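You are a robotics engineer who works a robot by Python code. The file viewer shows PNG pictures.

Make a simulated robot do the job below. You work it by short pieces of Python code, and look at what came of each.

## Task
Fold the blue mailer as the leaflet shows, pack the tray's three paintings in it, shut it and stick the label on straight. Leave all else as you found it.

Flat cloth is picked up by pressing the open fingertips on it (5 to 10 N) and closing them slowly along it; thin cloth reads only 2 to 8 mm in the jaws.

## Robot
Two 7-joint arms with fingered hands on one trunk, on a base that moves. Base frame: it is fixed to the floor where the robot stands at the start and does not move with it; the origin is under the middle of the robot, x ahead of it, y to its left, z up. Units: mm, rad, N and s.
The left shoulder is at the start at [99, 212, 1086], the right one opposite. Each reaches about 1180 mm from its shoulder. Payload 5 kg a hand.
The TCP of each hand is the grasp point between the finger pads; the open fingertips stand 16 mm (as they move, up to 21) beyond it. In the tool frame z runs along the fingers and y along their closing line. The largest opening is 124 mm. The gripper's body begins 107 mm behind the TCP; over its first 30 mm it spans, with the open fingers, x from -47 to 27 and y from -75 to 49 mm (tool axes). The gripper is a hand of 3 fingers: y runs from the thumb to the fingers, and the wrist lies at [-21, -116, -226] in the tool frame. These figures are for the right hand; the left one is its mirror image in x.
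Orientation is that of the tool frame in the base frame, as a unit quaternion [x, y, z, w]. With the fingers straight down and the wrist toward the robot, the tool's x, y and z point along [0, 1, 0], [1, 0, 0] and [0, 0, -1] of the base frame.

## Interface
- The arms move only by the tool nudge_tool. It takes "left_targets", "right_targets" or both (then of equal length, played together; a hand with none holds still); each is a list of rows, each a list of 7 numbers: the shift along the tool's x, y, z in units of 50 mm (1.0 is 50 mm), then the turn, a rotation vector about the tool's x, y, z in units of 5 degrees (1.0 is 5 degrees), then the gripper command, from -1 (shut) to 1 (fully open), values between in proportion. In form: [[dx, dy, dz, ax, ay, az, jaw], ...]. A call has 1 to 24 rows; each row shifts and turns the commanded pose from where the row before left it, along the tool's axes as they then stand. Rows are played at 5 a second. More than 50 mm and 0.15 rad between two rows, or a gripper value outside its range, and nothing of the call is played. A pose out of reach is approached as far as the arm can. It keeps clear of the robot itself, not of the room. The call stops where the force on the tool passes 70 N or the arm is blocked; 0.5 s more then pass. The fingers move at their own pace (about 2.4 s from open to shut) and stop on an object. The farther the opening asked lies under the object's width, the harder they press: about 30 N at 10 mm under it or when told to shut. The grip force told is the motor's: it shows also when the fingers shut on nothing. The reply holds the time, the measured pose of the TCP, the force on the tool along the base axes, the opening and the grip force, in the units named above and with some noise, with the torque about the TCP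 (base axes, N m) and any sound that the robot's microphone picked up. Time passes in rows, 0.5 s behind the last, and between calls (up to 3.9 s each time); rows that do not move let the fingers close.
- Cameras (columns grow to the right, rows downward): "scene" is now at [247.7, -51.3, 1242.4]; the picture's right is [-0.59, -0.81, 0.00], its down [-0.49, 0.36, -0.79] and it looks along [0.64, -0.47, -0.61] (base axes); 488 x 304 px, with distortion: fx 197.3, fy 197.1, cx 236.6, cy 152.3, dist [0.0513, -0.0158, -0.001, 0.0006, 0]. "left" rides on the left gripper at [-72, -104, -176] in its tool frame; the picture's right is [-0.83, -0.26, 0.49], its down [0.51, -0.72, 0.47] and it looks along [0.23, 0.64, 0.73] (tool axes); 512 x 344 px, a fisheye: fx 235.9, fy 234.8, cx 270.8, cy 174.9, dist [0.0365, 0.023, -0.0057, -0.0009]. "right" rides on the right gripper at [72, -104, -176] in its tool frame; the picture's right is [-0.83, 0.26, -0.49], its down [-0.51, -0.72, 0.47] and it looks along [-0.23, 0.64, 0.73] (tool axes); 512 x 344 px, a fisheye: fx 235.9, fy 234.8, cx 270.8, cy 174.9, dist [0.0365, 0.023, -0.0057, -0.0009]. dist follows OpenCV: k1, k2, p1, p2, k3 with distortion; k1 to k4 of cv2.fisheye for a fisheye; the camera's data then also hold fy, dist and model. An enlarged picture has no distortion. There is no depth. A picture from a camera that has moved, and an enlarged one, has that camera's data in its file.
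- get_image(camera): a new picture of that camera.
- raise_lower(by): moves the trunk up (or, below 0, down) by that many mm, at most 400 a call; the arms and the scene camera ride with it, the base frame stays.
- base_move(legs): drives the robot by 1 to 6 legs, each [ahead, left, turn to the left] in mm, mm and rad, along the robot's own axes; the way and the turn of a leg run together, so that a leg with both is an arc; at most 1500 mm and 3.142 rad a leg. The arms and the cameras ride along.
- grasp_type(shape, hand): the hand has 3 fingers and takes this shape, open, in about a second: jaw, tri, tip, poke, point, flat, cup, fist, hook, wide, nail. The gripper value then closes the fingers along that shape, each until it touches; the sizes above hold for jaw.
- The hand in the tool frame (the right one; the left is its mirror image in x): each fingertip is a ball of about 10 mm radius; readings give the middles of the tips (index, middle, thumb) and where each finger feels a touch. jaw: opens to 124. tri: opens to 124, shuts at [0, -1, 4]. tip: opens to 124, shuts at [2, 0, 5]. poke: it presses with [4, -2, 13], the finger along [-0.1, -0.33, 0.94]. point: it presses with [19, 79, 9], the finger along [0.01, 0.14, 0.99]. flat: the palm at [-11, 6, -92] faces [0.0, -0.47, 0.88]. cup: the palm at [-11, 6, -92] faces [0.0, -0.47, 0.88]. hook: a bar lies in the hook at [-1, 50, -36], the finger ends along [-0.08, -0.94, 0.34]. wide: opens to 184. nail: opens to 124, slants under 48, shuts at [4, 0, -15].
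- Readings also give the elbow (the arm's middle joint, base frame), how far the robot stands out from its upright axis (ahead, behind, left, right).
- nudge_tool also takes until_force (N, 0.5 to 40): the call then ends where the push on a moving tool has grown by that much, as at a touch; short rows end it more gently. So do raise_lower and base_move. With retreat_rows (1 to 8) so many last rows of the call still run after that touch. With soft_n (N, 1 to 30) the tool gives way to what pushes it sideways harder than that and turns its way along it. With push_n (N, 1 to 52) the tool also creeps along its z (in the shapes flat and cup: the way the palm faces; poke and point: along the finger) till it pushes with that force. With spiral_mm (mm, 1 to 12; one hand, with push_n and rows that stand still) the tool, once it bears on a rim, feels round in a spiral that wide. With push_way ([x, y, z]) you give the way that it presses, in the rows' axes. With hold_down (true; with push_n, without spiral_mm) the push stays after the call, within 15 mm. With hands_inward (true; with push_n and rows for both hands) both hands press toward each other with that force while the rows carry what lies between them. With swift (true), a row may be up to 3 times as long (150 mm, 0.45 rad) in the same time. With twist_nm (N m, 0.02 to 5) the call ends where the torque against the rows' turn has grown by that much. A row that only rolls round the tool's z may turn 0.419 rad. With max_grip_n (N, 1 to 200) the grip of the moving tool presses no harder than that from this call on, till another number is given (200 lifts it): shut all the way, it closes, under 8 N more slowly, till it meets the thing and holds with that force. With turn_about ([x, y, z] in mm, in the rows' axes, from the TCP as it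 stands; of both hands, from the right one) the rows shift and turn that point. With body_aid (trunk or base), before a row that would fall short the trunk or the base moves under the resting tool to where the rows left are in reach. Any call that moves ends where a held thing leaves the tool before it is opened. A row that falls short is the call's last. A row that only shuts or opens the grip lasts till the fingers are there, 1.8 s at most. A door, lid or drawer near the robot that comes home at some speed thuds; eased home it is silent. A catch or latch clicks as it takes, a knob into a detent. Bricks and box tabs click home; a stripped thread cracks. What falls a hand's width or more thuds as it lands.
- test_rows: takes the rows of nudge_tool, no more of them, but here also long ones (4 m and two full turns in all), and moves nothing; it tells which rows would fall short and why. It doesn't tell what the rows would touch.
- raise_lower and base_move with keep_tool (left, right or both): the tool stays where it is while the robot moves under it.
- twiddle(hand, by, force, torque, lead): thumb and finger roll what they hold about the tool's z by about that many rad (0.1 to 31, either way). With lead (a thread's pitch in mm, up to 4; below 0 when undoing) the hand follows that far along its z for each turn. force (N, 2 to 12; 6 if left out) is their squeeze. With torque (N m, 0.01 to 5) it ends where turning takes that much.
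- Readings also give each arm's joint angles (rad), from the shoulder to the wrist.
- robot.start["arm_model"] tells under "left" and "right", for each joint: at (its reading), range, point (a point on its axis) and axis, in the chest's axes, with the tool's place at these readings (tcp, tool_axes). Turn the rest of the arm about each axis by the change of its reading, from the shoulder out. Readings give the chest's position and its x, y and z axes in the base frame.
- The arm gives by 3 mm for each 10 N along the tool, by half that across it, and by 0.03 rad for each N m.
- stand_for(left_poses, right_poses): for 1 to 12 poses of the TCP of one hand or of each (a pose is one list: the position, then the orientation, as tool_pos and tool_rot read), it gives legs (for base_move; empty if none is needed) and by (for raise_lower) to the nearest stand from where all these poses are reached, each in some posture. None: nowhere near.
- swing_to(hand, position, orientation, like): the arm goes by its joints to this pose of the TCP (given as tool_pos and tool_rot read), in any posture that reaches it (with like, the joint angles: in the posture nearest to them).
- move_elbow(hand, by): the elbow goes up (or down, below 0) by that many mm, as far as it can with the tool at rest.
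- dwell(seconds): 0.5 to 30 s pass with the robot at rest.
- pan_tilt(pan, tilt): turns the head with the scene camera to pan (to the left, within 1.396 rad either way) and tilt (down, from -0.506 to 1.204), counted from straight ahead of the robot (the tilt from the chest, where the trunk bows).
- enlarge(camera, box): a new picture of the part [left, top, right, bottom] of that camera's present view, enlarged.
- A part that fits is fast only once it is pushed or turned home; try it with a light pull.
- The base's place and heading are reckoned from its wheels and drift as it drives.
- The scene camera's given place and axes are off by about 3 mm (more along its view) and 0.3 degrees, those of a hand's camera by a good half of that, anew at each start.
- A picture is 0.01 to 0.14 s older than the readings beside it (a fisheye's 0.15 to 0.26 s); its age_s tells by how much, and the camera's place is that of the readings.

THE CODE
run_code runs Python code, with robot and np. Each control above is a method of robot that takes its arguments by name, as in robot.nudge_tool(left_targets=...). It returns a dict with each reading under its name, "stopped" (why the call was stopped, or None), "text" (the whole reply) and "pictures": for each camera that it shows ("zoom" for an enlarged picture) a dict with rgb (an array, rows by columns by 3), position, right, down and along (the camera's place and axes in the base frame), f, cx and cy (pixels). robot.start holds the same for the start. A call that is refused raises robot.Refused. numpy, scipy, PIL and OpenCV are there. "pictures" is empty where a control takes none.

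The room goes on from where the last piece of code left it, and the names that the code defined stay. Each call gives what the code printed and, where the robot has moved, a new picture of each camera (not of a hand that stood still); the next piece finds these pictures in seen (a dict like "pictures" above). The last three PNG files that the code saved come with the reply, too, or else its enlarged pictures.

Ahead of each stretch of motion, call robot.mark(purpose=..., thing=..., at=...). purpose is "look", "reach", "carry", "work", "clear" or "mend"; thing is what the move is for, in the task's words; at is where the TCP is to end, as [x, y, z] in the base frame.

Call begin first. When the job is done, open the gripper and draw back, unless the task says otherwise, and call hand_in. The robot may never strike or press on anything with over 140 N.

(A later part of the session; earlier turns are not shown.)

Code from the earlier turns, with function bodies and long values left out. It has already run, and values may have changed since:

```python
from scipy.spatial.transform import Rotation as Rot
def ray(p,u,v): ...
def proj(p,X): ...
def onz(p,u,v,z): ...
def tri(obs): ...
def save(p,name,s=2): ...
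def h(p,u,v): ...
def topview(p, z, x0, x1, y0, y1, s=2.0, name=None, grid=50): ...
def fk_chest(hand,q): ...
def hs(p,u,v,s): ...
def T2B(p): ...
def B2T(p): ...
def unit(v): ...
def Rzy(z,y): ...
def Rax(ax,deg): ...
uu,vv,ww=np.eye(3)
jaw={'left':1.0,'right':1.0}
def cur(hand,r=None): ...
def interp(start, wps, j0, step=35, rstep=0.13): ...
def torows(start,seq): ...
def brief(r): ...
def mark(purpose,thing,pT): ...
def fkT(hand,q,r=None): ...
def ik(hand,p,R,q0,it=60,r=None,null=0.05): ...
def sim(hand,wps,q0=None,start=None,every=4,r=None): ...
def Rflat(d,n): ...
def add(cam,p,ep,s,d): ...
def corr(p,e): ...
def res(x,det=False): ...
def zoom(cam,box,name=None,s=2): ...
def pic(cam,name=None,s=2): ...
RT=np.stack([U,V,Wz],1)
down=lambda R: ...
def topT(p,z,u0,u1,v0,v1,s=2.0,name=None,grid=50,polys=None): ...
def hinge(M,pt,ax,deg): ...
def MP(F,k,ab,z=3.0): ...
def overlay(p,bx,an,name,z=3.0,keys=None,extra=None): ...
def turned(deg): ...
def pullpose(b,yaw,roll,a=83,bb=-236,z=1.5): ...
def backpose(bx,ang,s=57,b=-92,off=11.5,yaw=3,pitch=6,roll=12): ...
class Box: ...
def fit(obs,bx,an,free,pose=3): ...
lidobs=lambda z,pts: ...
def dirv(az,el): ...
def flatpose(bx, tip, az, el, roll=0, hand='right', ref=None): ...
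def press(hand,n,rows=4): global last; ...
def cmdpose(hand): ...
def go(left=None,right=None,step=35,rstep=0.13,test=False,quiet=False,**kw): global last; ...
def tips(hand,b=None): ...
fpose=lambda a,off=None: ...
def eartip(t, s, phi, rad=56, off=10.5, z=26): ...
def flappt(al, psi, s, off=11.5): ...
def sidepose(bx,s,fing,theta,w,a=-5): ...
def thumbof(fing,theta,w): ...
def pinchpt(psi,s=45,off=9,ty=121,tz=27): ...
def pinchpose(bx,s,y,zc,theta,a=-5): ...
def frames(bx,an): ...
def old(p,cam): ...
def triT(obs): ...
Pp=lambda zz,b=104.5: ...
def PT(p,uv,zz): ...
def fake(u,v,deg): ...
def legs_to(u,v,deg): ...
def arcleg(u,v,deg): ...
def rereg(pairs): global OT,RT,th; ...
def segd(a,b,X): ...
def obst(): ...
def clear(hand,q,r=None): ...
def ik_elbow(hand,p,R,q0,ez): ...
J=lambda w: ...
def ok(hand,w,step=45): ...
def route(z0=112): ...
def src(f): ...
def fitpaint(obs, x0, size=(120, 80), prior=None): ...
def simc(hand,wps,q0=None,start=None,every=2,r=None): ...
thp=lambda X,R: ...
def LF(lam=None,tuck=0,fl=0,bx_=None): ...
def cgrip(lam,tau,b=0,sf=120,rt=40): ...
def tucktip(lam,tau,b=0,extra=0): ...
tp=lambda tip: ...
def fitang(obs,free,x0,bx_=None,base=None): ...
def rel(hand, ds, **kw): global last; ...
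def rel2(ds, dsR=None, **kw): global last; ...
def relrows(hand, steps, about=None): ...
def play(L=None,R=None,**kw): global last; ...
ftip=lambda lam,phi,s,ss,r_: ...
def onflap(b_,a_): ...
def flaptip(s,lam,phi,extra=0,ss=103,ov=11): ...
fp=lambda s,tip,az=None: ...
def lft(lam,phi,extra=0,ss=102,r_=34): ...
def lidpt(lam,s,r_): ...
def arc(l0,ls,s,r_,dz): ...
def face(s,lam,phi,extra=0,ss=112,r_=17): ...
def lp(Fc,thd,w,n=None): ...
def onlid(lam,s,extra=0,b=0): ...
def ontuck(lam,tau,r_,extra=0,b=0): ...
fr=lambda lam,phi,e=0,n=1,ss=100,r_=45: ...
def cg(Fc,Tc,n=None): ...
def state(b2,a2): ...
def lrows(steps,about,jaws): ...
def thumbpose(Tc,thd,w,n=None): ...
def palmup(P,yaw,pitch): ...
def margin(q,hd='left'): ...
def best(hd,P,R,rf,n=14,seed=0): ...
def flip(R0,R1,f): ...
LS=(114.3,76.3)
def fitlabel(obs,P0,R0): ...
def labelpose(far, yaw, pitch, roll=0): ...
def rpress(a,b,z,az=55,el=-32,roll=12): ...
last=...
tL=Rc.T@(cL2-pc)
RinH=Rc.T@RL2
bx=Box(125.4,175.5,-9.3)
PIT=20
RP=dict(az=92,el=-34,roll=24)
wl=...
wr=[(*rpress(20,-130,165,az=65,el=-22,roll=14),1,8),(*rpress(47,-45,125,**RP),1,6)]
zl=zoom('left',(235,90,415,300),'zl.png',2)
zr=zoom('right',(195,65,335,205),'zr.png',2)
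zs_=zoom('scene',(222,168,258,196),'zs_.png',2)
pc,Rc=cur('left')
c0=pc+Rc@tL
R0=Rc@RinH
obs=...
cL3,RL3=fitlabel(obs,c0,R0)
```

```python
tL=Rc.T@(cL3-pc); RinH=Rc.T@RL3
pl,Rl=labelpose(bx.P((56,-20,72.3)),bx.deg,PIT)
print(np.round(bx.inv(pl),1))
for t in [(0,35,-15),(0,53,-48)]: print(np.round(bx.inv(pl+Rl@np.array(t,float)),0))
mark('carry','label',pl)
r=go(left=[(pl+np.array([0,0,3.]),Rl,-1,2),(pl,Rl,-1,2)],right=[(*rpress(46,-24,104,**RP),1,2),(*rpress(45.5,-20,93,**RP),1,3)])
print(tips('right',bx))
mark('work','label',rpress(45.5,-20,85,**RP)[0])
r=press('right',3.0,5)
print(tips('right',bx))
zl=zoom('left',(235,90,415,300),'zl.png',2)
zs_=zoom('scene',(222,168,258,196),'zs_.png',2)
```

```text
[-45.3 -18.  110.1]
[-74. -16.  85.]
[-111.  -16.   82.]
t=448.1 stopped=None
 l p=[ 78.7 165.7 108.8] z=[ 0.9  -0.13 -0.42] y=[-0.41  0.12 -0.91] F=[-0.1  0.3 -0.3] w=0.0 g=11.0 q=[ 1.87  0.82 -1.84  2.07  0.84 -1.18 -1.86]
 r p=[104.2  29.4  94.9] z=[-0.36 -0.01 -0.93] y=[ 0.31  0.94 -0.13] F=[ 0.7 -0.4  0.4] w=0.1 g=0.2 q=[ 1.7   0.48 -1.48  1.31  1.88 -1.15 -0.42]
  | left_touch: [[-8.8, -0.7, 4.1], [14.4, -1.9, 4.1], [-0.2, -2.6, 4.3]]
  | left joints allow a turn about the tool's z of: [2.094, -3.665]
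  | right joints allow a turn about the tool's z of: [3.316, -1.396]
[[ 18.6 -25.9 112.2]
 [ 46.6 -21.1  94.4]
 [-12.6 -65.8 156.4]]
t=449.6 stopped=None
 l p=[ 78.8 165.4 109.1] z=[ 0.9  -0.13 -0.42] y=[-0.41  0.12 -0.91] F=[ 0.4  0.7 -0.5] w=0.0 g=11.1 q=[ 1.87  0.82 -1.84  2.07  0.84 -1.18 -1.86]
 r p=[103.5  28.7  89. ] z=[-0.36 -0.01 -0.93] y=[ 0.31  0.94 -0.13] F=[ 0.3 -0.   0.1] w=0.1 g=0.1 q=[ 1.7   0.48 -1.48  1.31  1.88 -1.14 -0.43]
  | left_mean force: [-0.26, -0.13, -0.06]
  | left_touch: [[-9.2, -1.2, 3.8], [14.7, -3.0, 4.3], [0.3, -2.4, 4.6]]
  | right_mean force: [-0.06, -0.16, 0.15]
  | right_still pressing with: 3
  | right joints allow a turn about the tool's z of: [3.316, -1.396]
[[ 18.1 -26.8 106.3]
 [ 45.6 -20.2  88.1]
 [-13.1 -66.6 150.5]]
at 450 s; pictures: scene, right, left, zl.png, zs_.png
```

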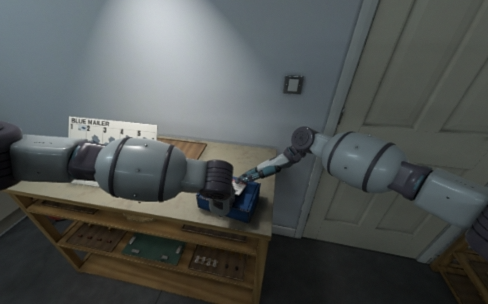

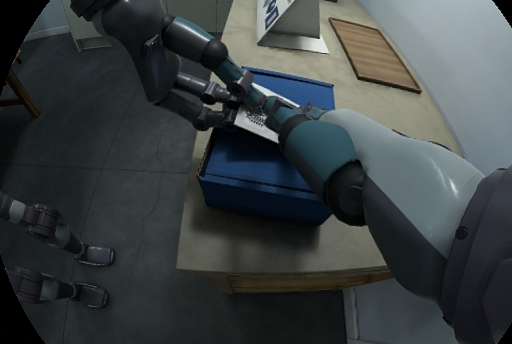

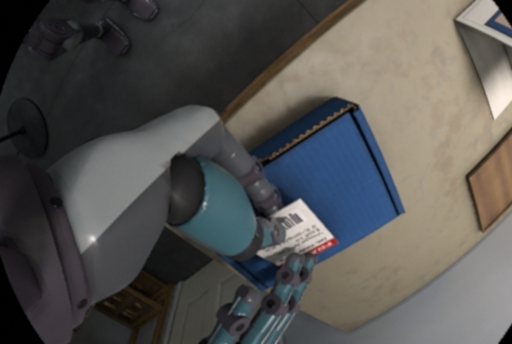

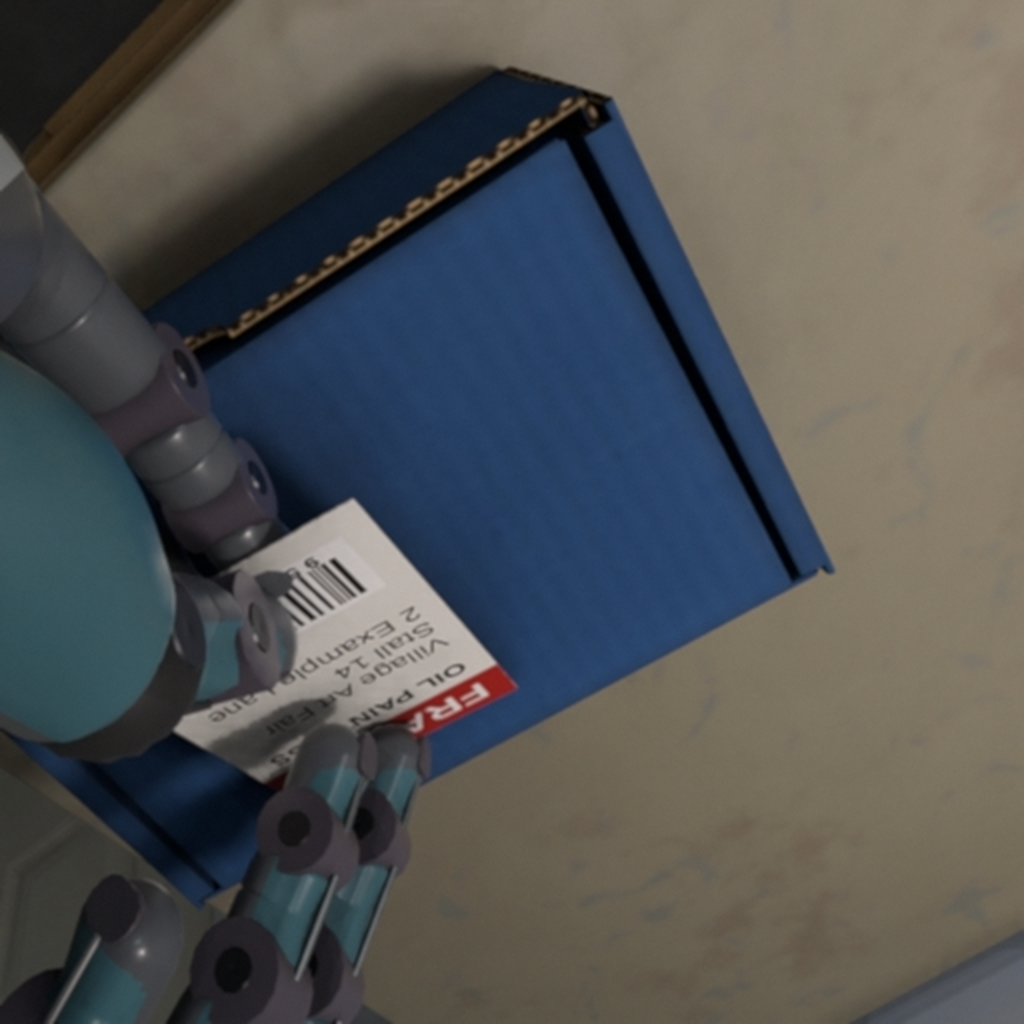

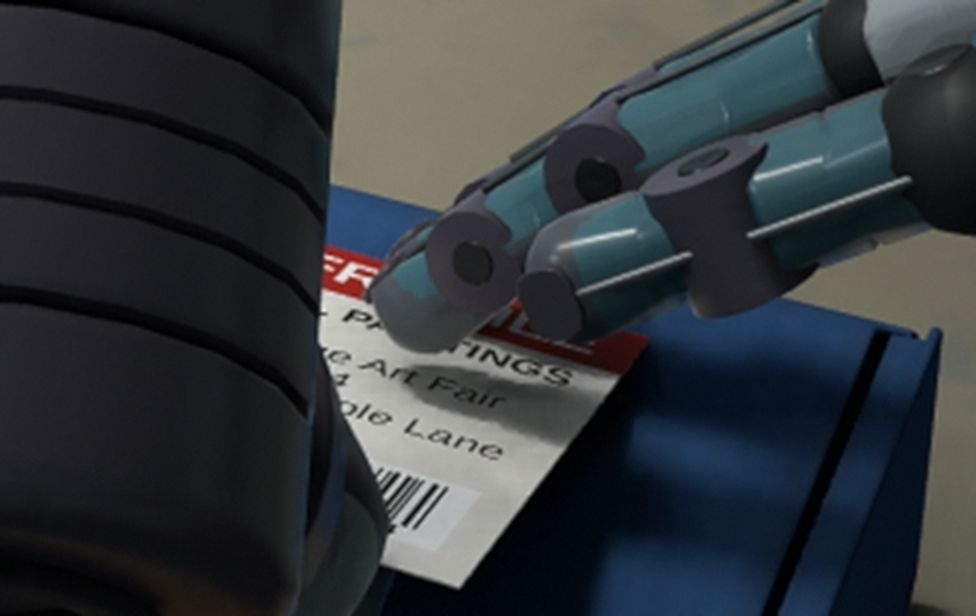

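```python
r=press('right',3.0,5)
print(tips('right',bx))
zl=zoom('left',(235,90,415,300),'zl.png',2)
zs_=zoom('scene',(222,170,258,198),'zs_.png',2)
zr=zoom('right',(185,60,335,210),'zr.png',2)
```

```text
t=451.0 stopped=None
 l p=[ 78.8 165.4 109.1] z=[ 0.9  -0.12 -0.42] y=[-0.41  0.12 -0.91] F=[ 0.5  0.1 -0.7] w=0.0 g=10.7 q=[ 1.87  0.82 -1.84  2.07  0.85 -1.18 -1.86]
 r p=[102.9  28.9  85.7] z=[-0.36 -0.01 -0.93] y=[ 0.31  0.94 -0.13] F=[-0.2 -0.4  1.8] w=0.1 g=0.0 q=[ 1.69  0.48 -1.48  1.3   1.87 -1.14 -0.44]
  | left_mean force: [0.12, 0.17, -0.38]
  | left_touch: [[-8.8, -1.6, 4.5], [15.3, -2.5, 3.8], [-0.8, -1.3, 3.8]]
  | right_mean force: [0.11, 0.22, 0.8]
  | right_still pressing with: 3
  | right_touch: [-, [-14.8, 132.3, -17.3], -]
  | right joints allow a turn about the tool's z of: [3.316, -1.396]
[[ 17.2 -26.7 103.6]
 [ 45.2 -20.7  86.9]
 [-14.  -66.8 147.6]]
at 451 s; pictures: scene, right, zl.png, zs_.png, zr.png
```

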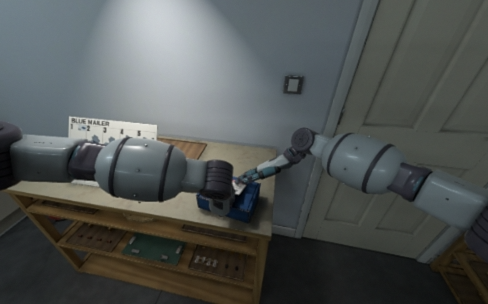

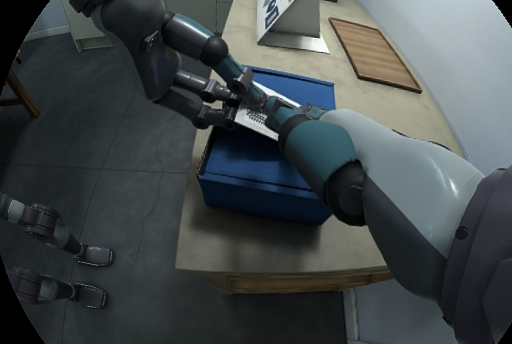

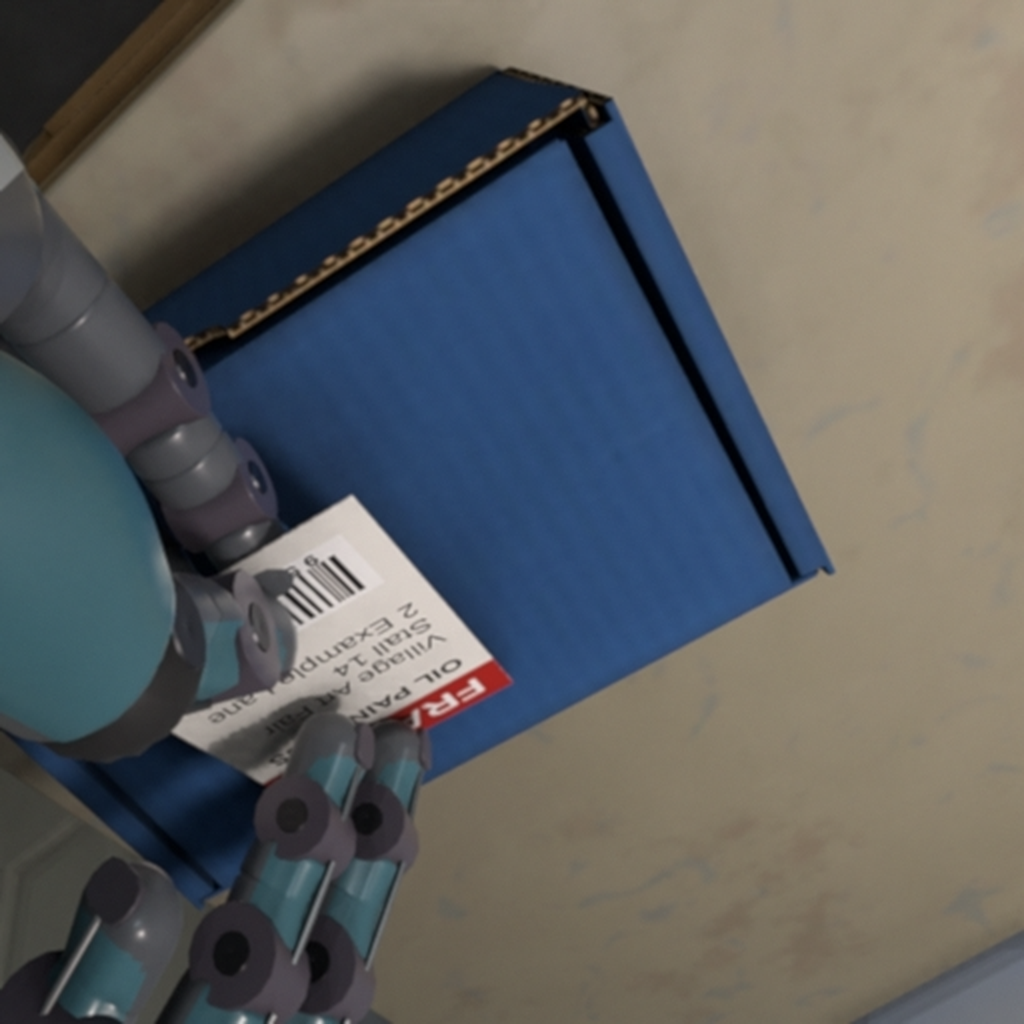

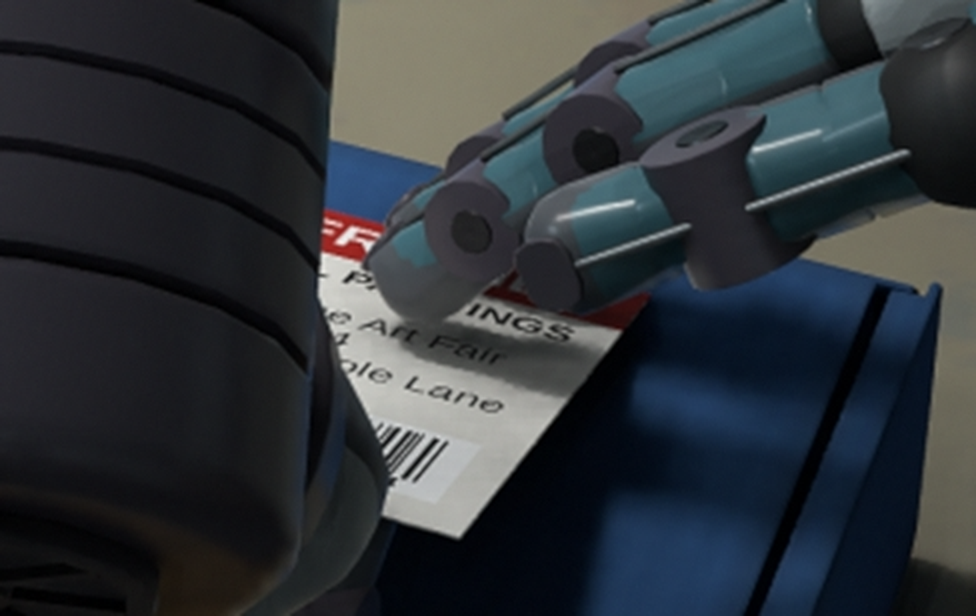

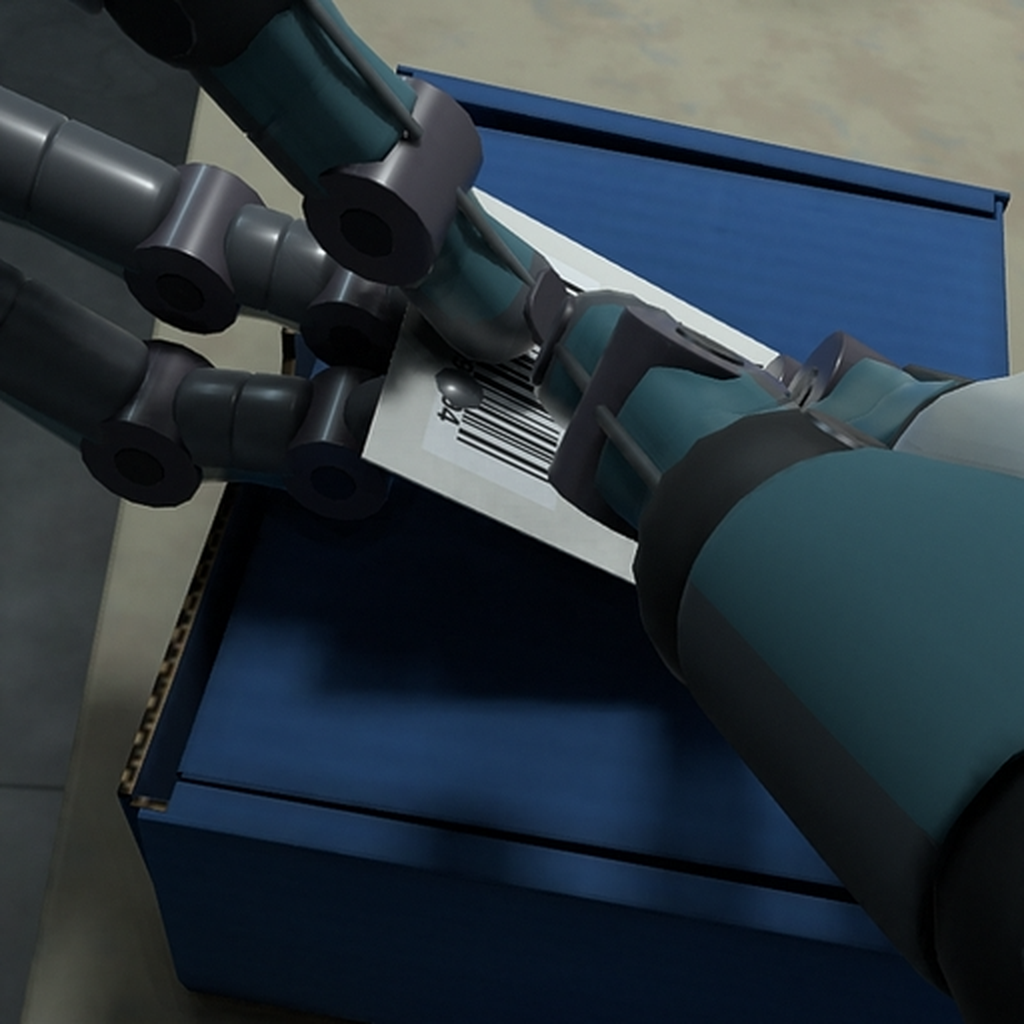

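```python
pc,Rc=cur('left'); c0=pc+Rc@tL; R0=Rc@RinH
obs=[(zl,(352,494),(-1,1)),(zl,(513,682),(1,1)),(zs_,(460,540),(-1,-1)),(zr,(362,457),(-1,-1))]
cL4,RL4=fitlabel(obs,c0,R0)
print('pred',np.round(bx.inv(c0),1),np.round(Rot.from_matrix(bx.R.T@R0).as_euler('ZYX',degrees=True),1))
print('fit',np.round(bx.inv(cL4),1),np.round(Rot.from_matrix(bx.R.T@RL4).as_euler('ZYX',degrees=True),1))
for su,sv in [(1,1),(1,-1),(-1,1),(-1,-1)]: print(su,sv,np.round(bx.inv(cL4+RL4@np.array([su*LS[0]/2,sv*LS[1]/2,0])),1))
for nm,p,uv,z in [('HL left',zl,(793,583),73),('HR left',zl,(221,891),73),('FL left',zl,(564,138),69.5),('HL right',zr,(996,219),73),('FR right',zr,(178,775),69.5),('HR scene',zs_,(876,285),73)]:
    print(nm,np.round(bx.inv(PT(p,uv,z)),1))
# edge directions in single pictures: intersect rays with the label's plane
def onplane(p,uv,c,R):
    o,d=hs(p,*uv,p['s']); o=B2T(o); d=RT.T@d; n=R[:,2]; return o+d*((c-o)@n)/(d@n)
for nm,p,u1,u2 in [('left edge/left cam',zl,(352,494),(513,682)),('right edge/right cam',zr,(362,457),(634,583)),('right edge/scene',zs_,(460,540),(625,328)),('left edge/right cam',zr,(476,188),(779,354))]:
    A,B=[bx.inv(onplane(p,u,cL4,RL4)) for u in (u1,u2)]; print(nm,np.round(A,1),np.round(B,1),round(np.degrees(np.arctan2(B[1]-A[1],B[0]-A[0])),2))
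```

```text
label [126.  155.2  90.8] yaw/pitch/roll [-9.9 19.  -3.6] [ 3. -2.  0. -0. -1. -6. -5.  6.]
pred [  3.2 -19.3  90.8] [ 0.3 20.   0. ]
fit [  3.9 -20.   90.8] [-0.6 19.  -3.6]
1 1 [57.5 17.6 69.9]
1 -1 [ 58.3 -58.6  74.5]
-1 1 [-50.6  18.6 107.1]
-1 -1 [-49.8 -57.5 111.6]
HL left [72.3 99.1 73. ]
HR left [ 73.  -98.3  73. ]
FL left [-77.6  98.6  69.5]
HL right [ 77.2 100.2  73. ]
FR right [-72.3 -97.9  69.5]
HR scene [ 73.5 -97.7  73. ]
Traceback (most recent call last):
  File "code197", line 13, in <module>
    A,B=[bx.inv(onplane(p,u,cL4,RL4)) for u in (u1,u2)]; print(nm,np.round(A,1),np.round(B,1),round(np.degrees(np.arctan2(B[1]-A[1],B[0]-A[0])),2))
                ~~~~~~~^^^^^^^^^^^^^
  File "code197", line 11, in onplane
    o,d=hs(p,*uv,p['s']); o=B2T(o); d=RT.T@d; n=R[:,2]; return o+d*((c-o)@n)/(d@n)
    ^^^
ValueError: too many values to unpack (expected 2)
at 451 s; pictures: none, as the robot has not moved
```

```python
def onplane(p,uv,c,R):
    A=PT(p,uv,0); B=PT(p,uv,100); d=B-A; n=R[:,2]; return A+d*((c-A)@n)/(d@n)
for roll in (0,-2):
    Rp=Rax(ww,bx.deg)@Rax(vv,20)@Rax(uu,roll); cp=bx.P((3.5,-20,91))
    for nm,p,u1,u2 in [('left edge/left cam',zl,(352,494),(513,682)),('far edge/left cam',zl,(422,729),(513,682)),('right edge/right cam',zr,(362,457),(634,583)),('right edge/scene',zs_,(460,540),(625,328)),('left edge/right cam',zr,(476,188),(779,354)),('near edge/right',zr,(362,457),(410,303)),('near edge/left',zl,(225,573),(352,494))]:
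        A,B=[bx.inv(onplane(p,u,cp,Rp)) for u in (u1,u2)]; print(roll,nm,np.round(A,1),np.round(B,1),round(np.degrees(np.arctan2(B[1]-A[1],B[0]-A[0])),2))
for nm,p,u1,z1,u2,z2 in [('lid left/left',zl,(564,138),69.5,(793,583),73),('ridge left/left',zl,(612,100),73.6,(835,571),73.6),('hinge/left',zl,(221,891),73,(793,583),73),('ridge right/right',zr,(141,810),73.6,(885,935),73.6),('ridge left/right',zr,(400,66),73.6,(1010,194),73.6)]:
    A,B=bx.inv(PT(p,u1,z1)),bx.inv(PT(p,u2,z2)); print(nm,np.round(A,1),np.round(B,1),round(np.degrees(np.arctan2(B[1]-A[1],B[0]-A[0])),2))
```

```text
0 left edge/left cam [-53.6  18.7 111.8] [55.2 17.8 72.2] -0.47
0 far edge/left cam [ 53.7 -12.5  72.7] [55.2 17.8 72.2] 87.1
0 right edge/right cam [-49.5 -54.8 110.3] [ -0.2 -54.9  92.3] -0.17
0 right edge/scene [-50.  -57.8 110.5] [ 41.1 -57.9  77.3] -0.02
0 left edge/right cam [-43.6  23.  108.1] [23.8 22.6 83.6] -0.3
0 near edge/right [-49.5 -54.8 110.3] [-49.2 -15.5 110.2] 89.53
0 near edge/left [-53.1 -13.9 111.6] [-53.6  18.7 111.8] 90.8
-2 left edge/left cam [-52.4  18.4 109.9] [57.5 17.5 69.9] -0.47
-2 far edge/left cam [ 54.1 -12.6  72.3] [57.5 17.5 69.9] 83.55
-2 right edge/right cam [-49.2 -55.9 111.5] [ -0.3 -56.1  93.7] -0.18
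-2 right edge/scene [-51.9 -58.5 112.6] [ 38.8 -58.5  79.6] -0.02
-2 left edge/right cam [-43.9  25.1 106.6] [24.1 24.7 81.8] -0.32
-2 near edge/right [-49.2 -55.9 111.5] [-49.2 -15.4 110. ] 89.94
-2 near edge/left [-52.9 -14.  111.3] [-52.4  18.4 109.9] 89.05
lid left/left [-77.6  98.6  69.5] [72.3 99.1 73. ] 0.17
ridge left/left [-80.4 109.8  73.6] [ 75.2 110.3  73.6] 0.18
hinge/left [ 73.  -98.3  73. ] [72.3 99.1 73. ] 90.2
ridge right/right [ -75.2 -108.2   73.6] [  53.2 -105.8   73.6] 1.03
ridge left/right [-75.3 110.1  73.6] [ 80.9 110.7  73.6] 0.23
at 451 s; pictures: none, as the robot has not moved
```

```python
pc,Rc=cmdpose('left')
n=bx.R@np.array([np.sin(np.radians(20)),0,np.cos(np.radians(20))])
D=lambda a,b,z: bx.R@np.array([a,b,z],float)
p1=pc+n*5
w=[(pc+n*2,Rc,J(11),1),(p1,Rc,J(11),2),(p1+D(-5,0,0),Rc,J(11),1),(p1+D(-12,0,0),Rc,J(11),1),(p1+D(-20,0,0),Rc,J(11),1),(p1+D(-30,0,1),Rc,J(11),1),(p1+D(-46,0,4),Rc,J(11),1),(p1+D(-70,4,10),Rc,J(11),1)]
mark('clear','label',w[-1][0])
r=go(left=w)
print(tips('right',bx))
zl=zoom('left',(235,110,415,320),'zl.png',2)
zr=zoom('right',(165,50,345,230),'zr.png',2)
```

```text
Traceback (most recent call last):
  File "code199", line 7, in <module>
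    r=go(left=w)
  File "code43", line 14, in go
    rows={hd:torows(st[hd],seqs[hd]) for hd in seqs}
             ~~~~~~^^^^^^^^^^^^^^^^^
  File "code17", line 27, in torows
    rows.append([float(x) for x in (*(R0.T@(p-p0)/50),*(Rot.from_matrix(R0.T@R).as_rotvec()/D(5)),np.clip(j,-1,1))]); p0,R0=p,R
                                                                                            ~^^^
TypeError: <lambda>() missing 2 required positional arguments: 'b' and 'z'
at 451 s; pictures: none, as the robot has not moved
```

```python
Dv=D; D=np.radians
print(np.round(torows((pc,Rc),interp((pc,Rc),w,jaw['left'],35,0.13)),3))
```

```text
[[-0.002 -0.04  -0.003  0.     0.     0.    -0.823]
 [-0.002 -0.03  -0.003  0.     0.     0.    -0.823]
 [-0.002 -0.03  -0.003  0.     0.     0.    -0.823]
 [ 0.     0.042 -0.091  0.     0.     0.    -0.823]
 [ 0.     0.059 -0.127  0.     0.     0.    -0.823]
 [ 0.     0.067 -0.145  0.     0.     0.    -0.823]
 [-0.001  0.066 -0.19   0.     0.     0.    -0.823]
 [-0.003  0.08  -0.315  0.     0.     0.    -0.823]
 [-0.086  0.097 -0.484  0.     0.     0.    -0.823]]
at 451 s; pictures: none, as the robot has not moved
```

```python
mark('clear','label',w[-1][0])
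r=go(left=w)
print(tips('right',bx))
zl=zoom('left',(235,110,415,320),'zl.png',2)
zr=zoom('right',(165,50,345,230),'zr.png',2)
```

```text
t=454.0 stopped=None
 l p=[ 10.8 178.9 123.7] z=[ 0.9  -0.13 -0.42] y=[-0.4   0.12 -0.91] F=[-0.9 -0.1 -0.1] w=11.4 g=0.1 q=[ 1.89  0.91 -1.86  2.25  0.8  -1.25 -1.79]
 r p=[103.7  29.4  80.8] z=[-0.36 -0.01 -0.93] y=[ 0.31  0.94 -0.13] F=[-0.4 -0.7  2. ] w=0.1 g=0.1 q=[ 1.69  0.48 -1.48  1.3   1.87 -1.14 -0.44]
  | right_still pressing with: 3
  | right_touch: [-, [-17.5, 131.9, -16.9], -]
  | left joints allow a turn about the tool's z of: [1.745, -3.316]
[[ 18.  -26.1  98.7]
 [ 44.6 -20.7  80.7]
 [-13.2 -66.2 142.7]]
at 454 s; pictures: scene, right, left, zl.png, zr.png
```

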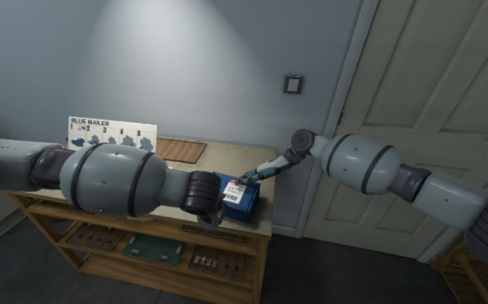

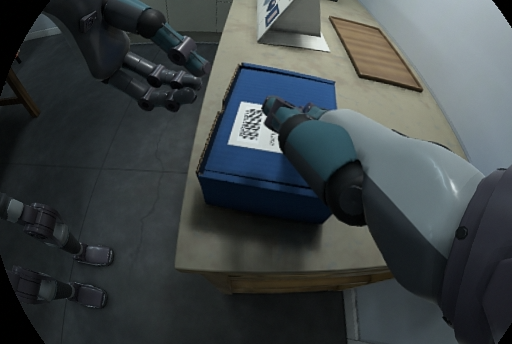

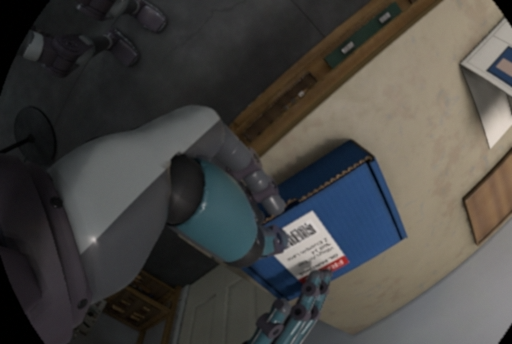

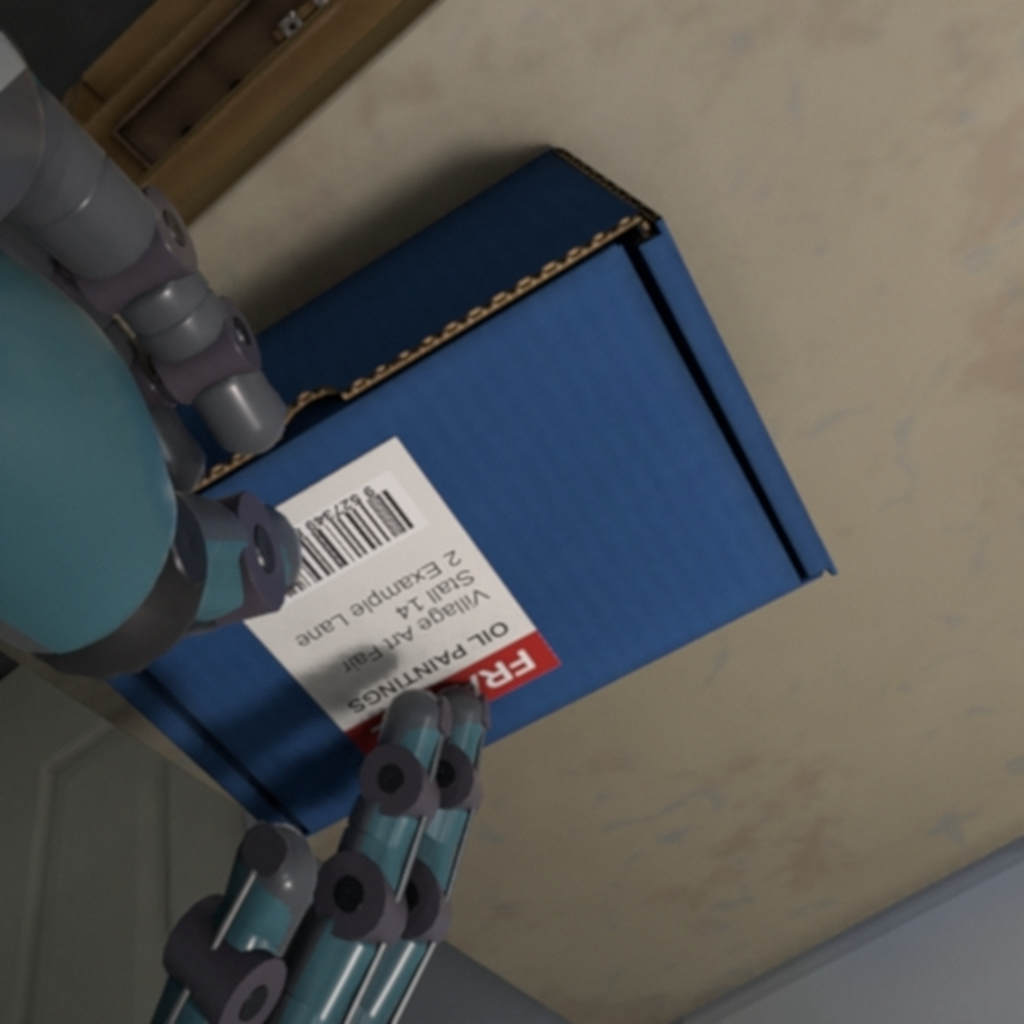

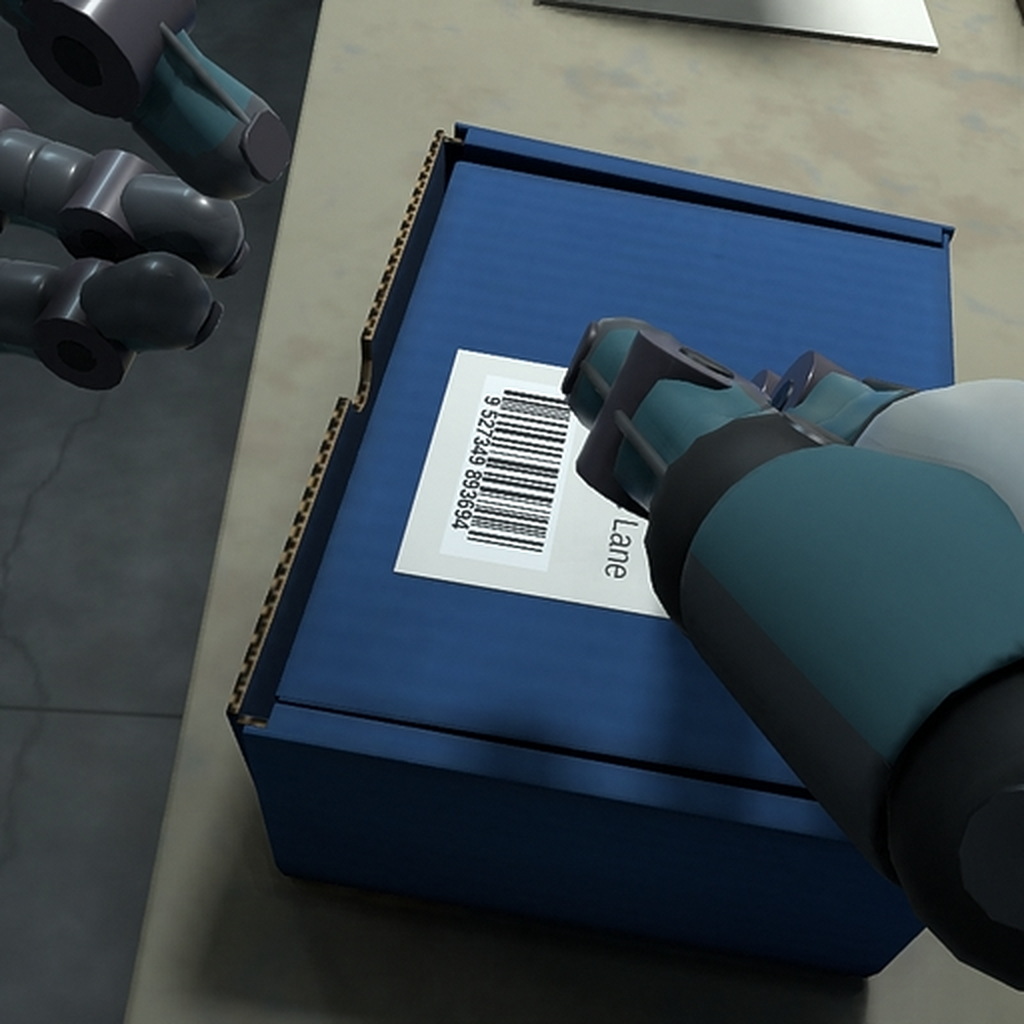

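```python
zlid=lambda a: 69.5+(a+76)/150*3.5
def onlid(p,uv,dz=0.3):
    z=71
    for _ in range(4): X=bx.inv(PT(p,uv,z)); z=zlid(X[0])+dz
    return X
def edge(nm,p,u1,u2):
    A,B=onlid(p,u1),onlid(p,u2); print(nm,np.round(A,1),np.round(B,1),round(np.degrees(np.arctan2(B[1]-A[1],B[0]-A[0])),2))
edge('label left/L',zl,(396,436),(561,664)); edge('lid left/L',zl,(622,245),(803,585)); edge('label right/L',zl,(243,621),(368,755))
edge('label near/L',zl,(278,506),(396,436)); edge('hinge/L',zl,(313,832),(803,585))
edge('label right/R',zr,(394,571),(668,618)); edge('lid right/R',zr,(275,696),(805,789)); edge('label near/R',zr,(394,571),(458,350)); edge('lid near/R',zr,(275,696),(457,162)); edge('lid left/R',zr,(457,162),(943,249))
zs=zoom('scene',(205,165,268,228),'zs.png',2)
```

```text
label left/L [-60.3  15.9  70.2] [55.  15.7 72.9] -0.12
lid left/L [-76.5  97.9  69.8] [74.4 97.8 73.3] -0.01
label right/L [-28.7 -60.6  70.9] [ 50.9 -60.1  72.8] 0.36
label near/L [-60.3 -26.3  70.2] [-60.3  15.9  70.2] 90.07
hinge/L [ 73.1 -97.5  73.3] [74.4 97.8 73.3] 89.63
label right/R [-56.5 -59.9  70.3] [  7.5 -59.4  71.7] 0.46
lid right/R [-73.2 -98.2  69.9] [ 41.6 -98.4  72.5] -0.09
label near/R [-56.5 -59.9  70.3] [-56.9  16.   70.2] 90.28
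lid near/R [-73.2 -98.2  69.9] [-73.3  96.1  69.9] 90.03
lid left/R [-73.3  96.1  69.9] [76.3 98.6 73.4] 0.97
at 454 s; pictures: zs.png
```

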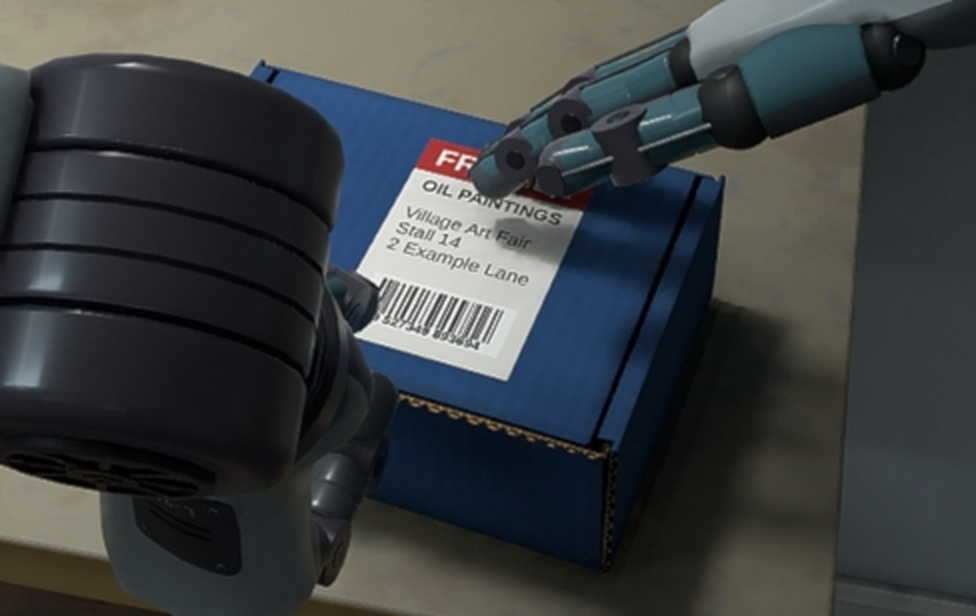

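```python
print(last['right_fingertips'])
FT=np.array([[15.0,119.2,-30.4],[-15.9,130.8,-24.1],[50.9,69.3,-57.6]])
for az,el,roll in [(73,-28,-8),(73,-28,-10),(73,-24,-7),(76,-26,-9)]:
    pr,Rr=rpress(44,-22,81,az,el,roll)
    print(az,el,roll,np.round([bx.inv(pr+Rr@t) for t in FT],1).tolist(),'palm',np.round(bx.inv(pr+Rr@np.array([-11,6,-92])),0),'cam',np.round(bx.inv(pr+Rr@np.array([72,-104,-176])),0))
RQ=dict(az=76,el=-27,roll=-8)
w=[rpress(44,-22,92,**RQ)]+[rpress(a,b,68,**RQ) for a,b in [(44,-22),(44,3),(-17,3),(-17,-47),(44,-47)]]
print(ok('right',w))
pc,Rc=cmdpose('left'); print(np.round(pc))
wl=[(np.array([-95,345,175.]),Rax(ww,4)@Rc,1.0)]
print(ok('left',wl))
```

```text
[[15.0, 119.2, -30.4], [-14.6, 131.0, -23.5], [50.9, 69.3, -57.6]]
73 -28 -8 [[11.6, -26.5, 83.7], [44.8, -22.4, 81.2], [-37.8, -66.1, 106.4]] palm [   3. -141.  148.] cam [-112. -226.  222.]
73 -28 -10 [[11.6, -27.0, 82.8], [44.8, -22.4, 81.2], [-37.8, -67.2, 104.4]] palm [   3. -141.  148.] cam [-113. -228.  219.]
73 -24 -7 [[11.5, -26.4, 83.2], [44.8, -22.4, 81.2], [-38.3, -67.1, 102.8]] palm [   2. -145.  139.] cam [-114. -235.  206.]
76 -26 -9 [[11.8, -28.5, 82.7], [44.8, -22.4, 81.2], [-35.6, -71.6, 103.0]] palm [   9. -145.  144.] cam [-103. -240.  212.]
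True
[ 11. 179. 124.]
True
at 454 s; pictures: scene
```

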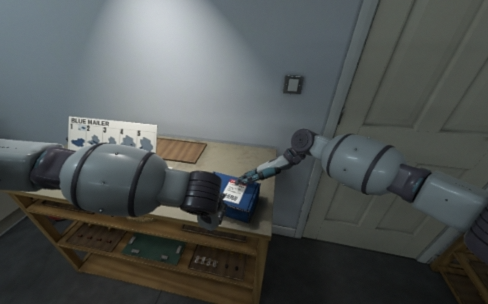

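```python
RQ=dict(az=80,el=-35,roll=-18)
pr,Rr=rpress(43,-21,81,**RQ)
print(np.round([bx.inv(pr+Rr@t) for t in FT],1).tolist())
for az in (60,65,70): 
    p_,R_=rpress(43,-21,81,az,-35,-18); print(az,np.round([bx.inv(p_+R_@t) for t in FT],1).tolist(),'cam',np.round(bx.inv(p_+R_@np.array([72,-104,-176])),0))
RQ=dict(az=68,el=-35,roll=-18)
w=[rpress(44,-22,92,**RQ)]+[rpress(a,b,68,**RQ) for a,b in [(44,-22),(44,3),(-17,3),(-17,-47),(44,-47)]]
print(ok('right',w))
print(np.round(bx.inv(cmdpose('right')[0]+cmdpose('right')[1]@FT[1]),1), tips('right',bx))
```

```text
[[12.1, -32.1, 81.2], [43.8, -21.2, 81.4], [-30.9, -78.0, 105.1]]
60 [[10.1, -20.8, 81.2], [43.7, -21.5, 81.4], [-45.9, -49.3, 105.1]] cam [-150. -176.  237.]
65 [[10.2, -23.7, 81.2], [43.8, -21.4, 81.4], [-43.1, -56.9, 105.1]] cam [-136. -192.  237.]
70 [[10.6, -26.5, 81.2], [43.8, -21.3, 81.4], [-39.6, -64.3, 105.1]] cam [-121. -207.  237.]
True
[ 45.9 -21.1  80.3] [[ 18.  -26.1  98.7]
 [ 44.6 -20.7  80.7]
 [-13.2 -66.2 142.7]]
at 454 s; pictures: scene
```

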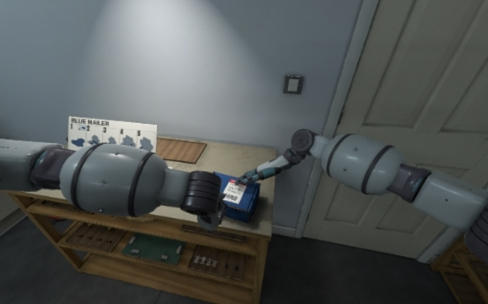

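```python
RQ=dict(az=65,el=-35,roll=-18)
bk=-np.array([np.cos(np.radians(65)),np.sin(np.radians(65))])
def dab(a,b,depth=10,back=3.5,hold=2):
    z0=zlid(a)+9.0
    return [(*rpress(a,b,z0+1,**RQ),1,1),(*rpress(a+bk[0]*back,b+bk[1]*back,z0-depth,**RQ),1,2),(*rpress(a+bk[0]*back,b+bk[1]*back,z0-depth,**RQ),1,hold)]
pc,Rc=cmdpose('right')
wr=[(pc+np.array([0,0,9.]),Rc,1,1),(*rpress(43,-21,91,**RQ),1,7)]+dab(43,-21,hold=3)
pl_,Rl_=cmdpose('left')
wl=[(np.array([-95,345,175.]),Rax(ww,4)@Rl_,1.0,10)]
mark('work','label',wr[-1][0])
r=go(left=wl,right=wr)
print(tips('right',bx))
zs=zoom('scene',(190,165,268,228),'zs.png',2)
```

```text
t=457.5 stopped=None
 l p=[-92.4 346.3 176.3] z=[ 0.9  -0.06 -0.42] y=[-0.42  0.1  -0.9 ] F=[ 0.1 -0.4 -0.7] w=118.4 g=0.1 q=[ 1.97  1.42 -1.87  2.51  0.86 -1.21 -2.02]
 r p=[96.8 30.5 66.2] z=[ 0.18 -0.2  -0.96] y=[ 0.44  0.89 -0.11] F=[2.9 0.6 7.6] w=0.1 g=0.1 q=[ 1.77  0.58 -1.68  1.74  1.06 -0.87  0.11]
  | left_mean force: [-0.1, 0.01, 0.01]
  | right_mean force: [1.24, -0.54, 8.14]
  | right_touch: [[18.7, 120.3, -24.0], [-13.8, 132.3, -18.5], -]
  | left joints allow a turn about the tool's z of: [0.0, -1.396]
  | right joints allow a turn about the tool's z of: [2.793, -2.967]
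[[  7.4 -24.2  80. ]
 [ 41.9 -22.3  81. ]
 [-44.8 -59.  101.4]]
at 457 s; pictures: scene, right, left, zs.png
```

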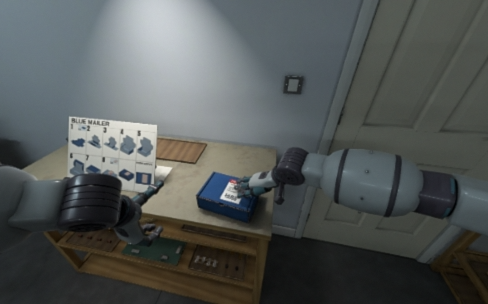

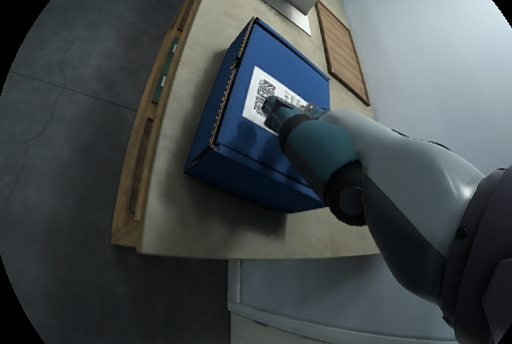

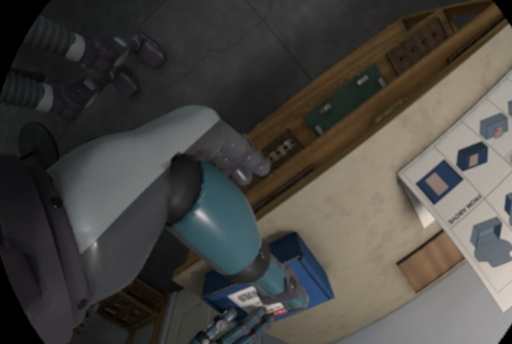

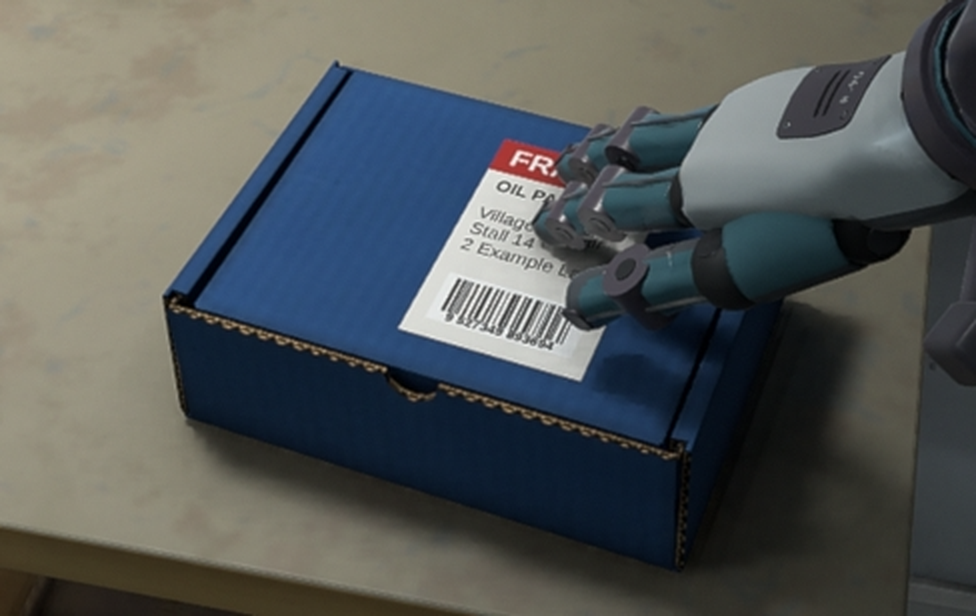

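```python
def hops(start,pts,depth=14,back=4.5,hold=2):
    w=[]; a0,b0=start
    for a,b in pts:
        w+=[(*rpress(a0,b0,zlid(a0)+14,**RQ),1,1),(*rpress((a0+a)/2,(b0+b)/2,zlid(a0)+19,**RQ),1,1),(*rpress(a,b,zlid(a)+13,**RQ),1,1)]+dab(a,b,depth,back,hold)[1:]
        a0,b0=a,b
    return w
wr=hops((43,-21),[(44,3),(-12,3)],hold=3)
mark('work','label',wr[-1][0])
r=go(right=wr)
print(tips('right',bx))
zs=zoom('scene',(190,165,268,228),'zs.png',2)
```

```text
t=461.2 stopped=None
 l p=[-93.  346.3 177.6] z=[ 0.9  -0.06 -0.42] y=[-0.41  0.1  -0.9 ] F=[-0.2  0.6  1.3] w=118.4 g=0.0 q=[ 1.97  1.42 -1.87  2.51  0.86 -1.21 -2.02]
 r p=[46.6 59.4 65. ] z=[ 0.18 -0.21 -0.96] y=[ 0.44  0.89 -0.11] F=[ 3.  -1.2 15.6] w=0.1 g=0.0 q=[ 1.76  0.56 -1.69  1.86  0.95 -0.94  0.26]
  | left_mean force: [-0.25, -0.08, 0.09]
  | right_mean force: [1.21, -3.02, 15.69]
  | right_touch: [[16.9, 121.7, -24.3], [-15.1, 133.1, -17.9], -]
  | right joints allow a turn about the tool's z of: [2.618, -3.142]
[[-45.6  -3.7  77.2]
 [-12.1  -1.9  79.1]
 [-98.8 -38.2  99.7]]
at 461 s; pictures: scene, right, zs.png
```

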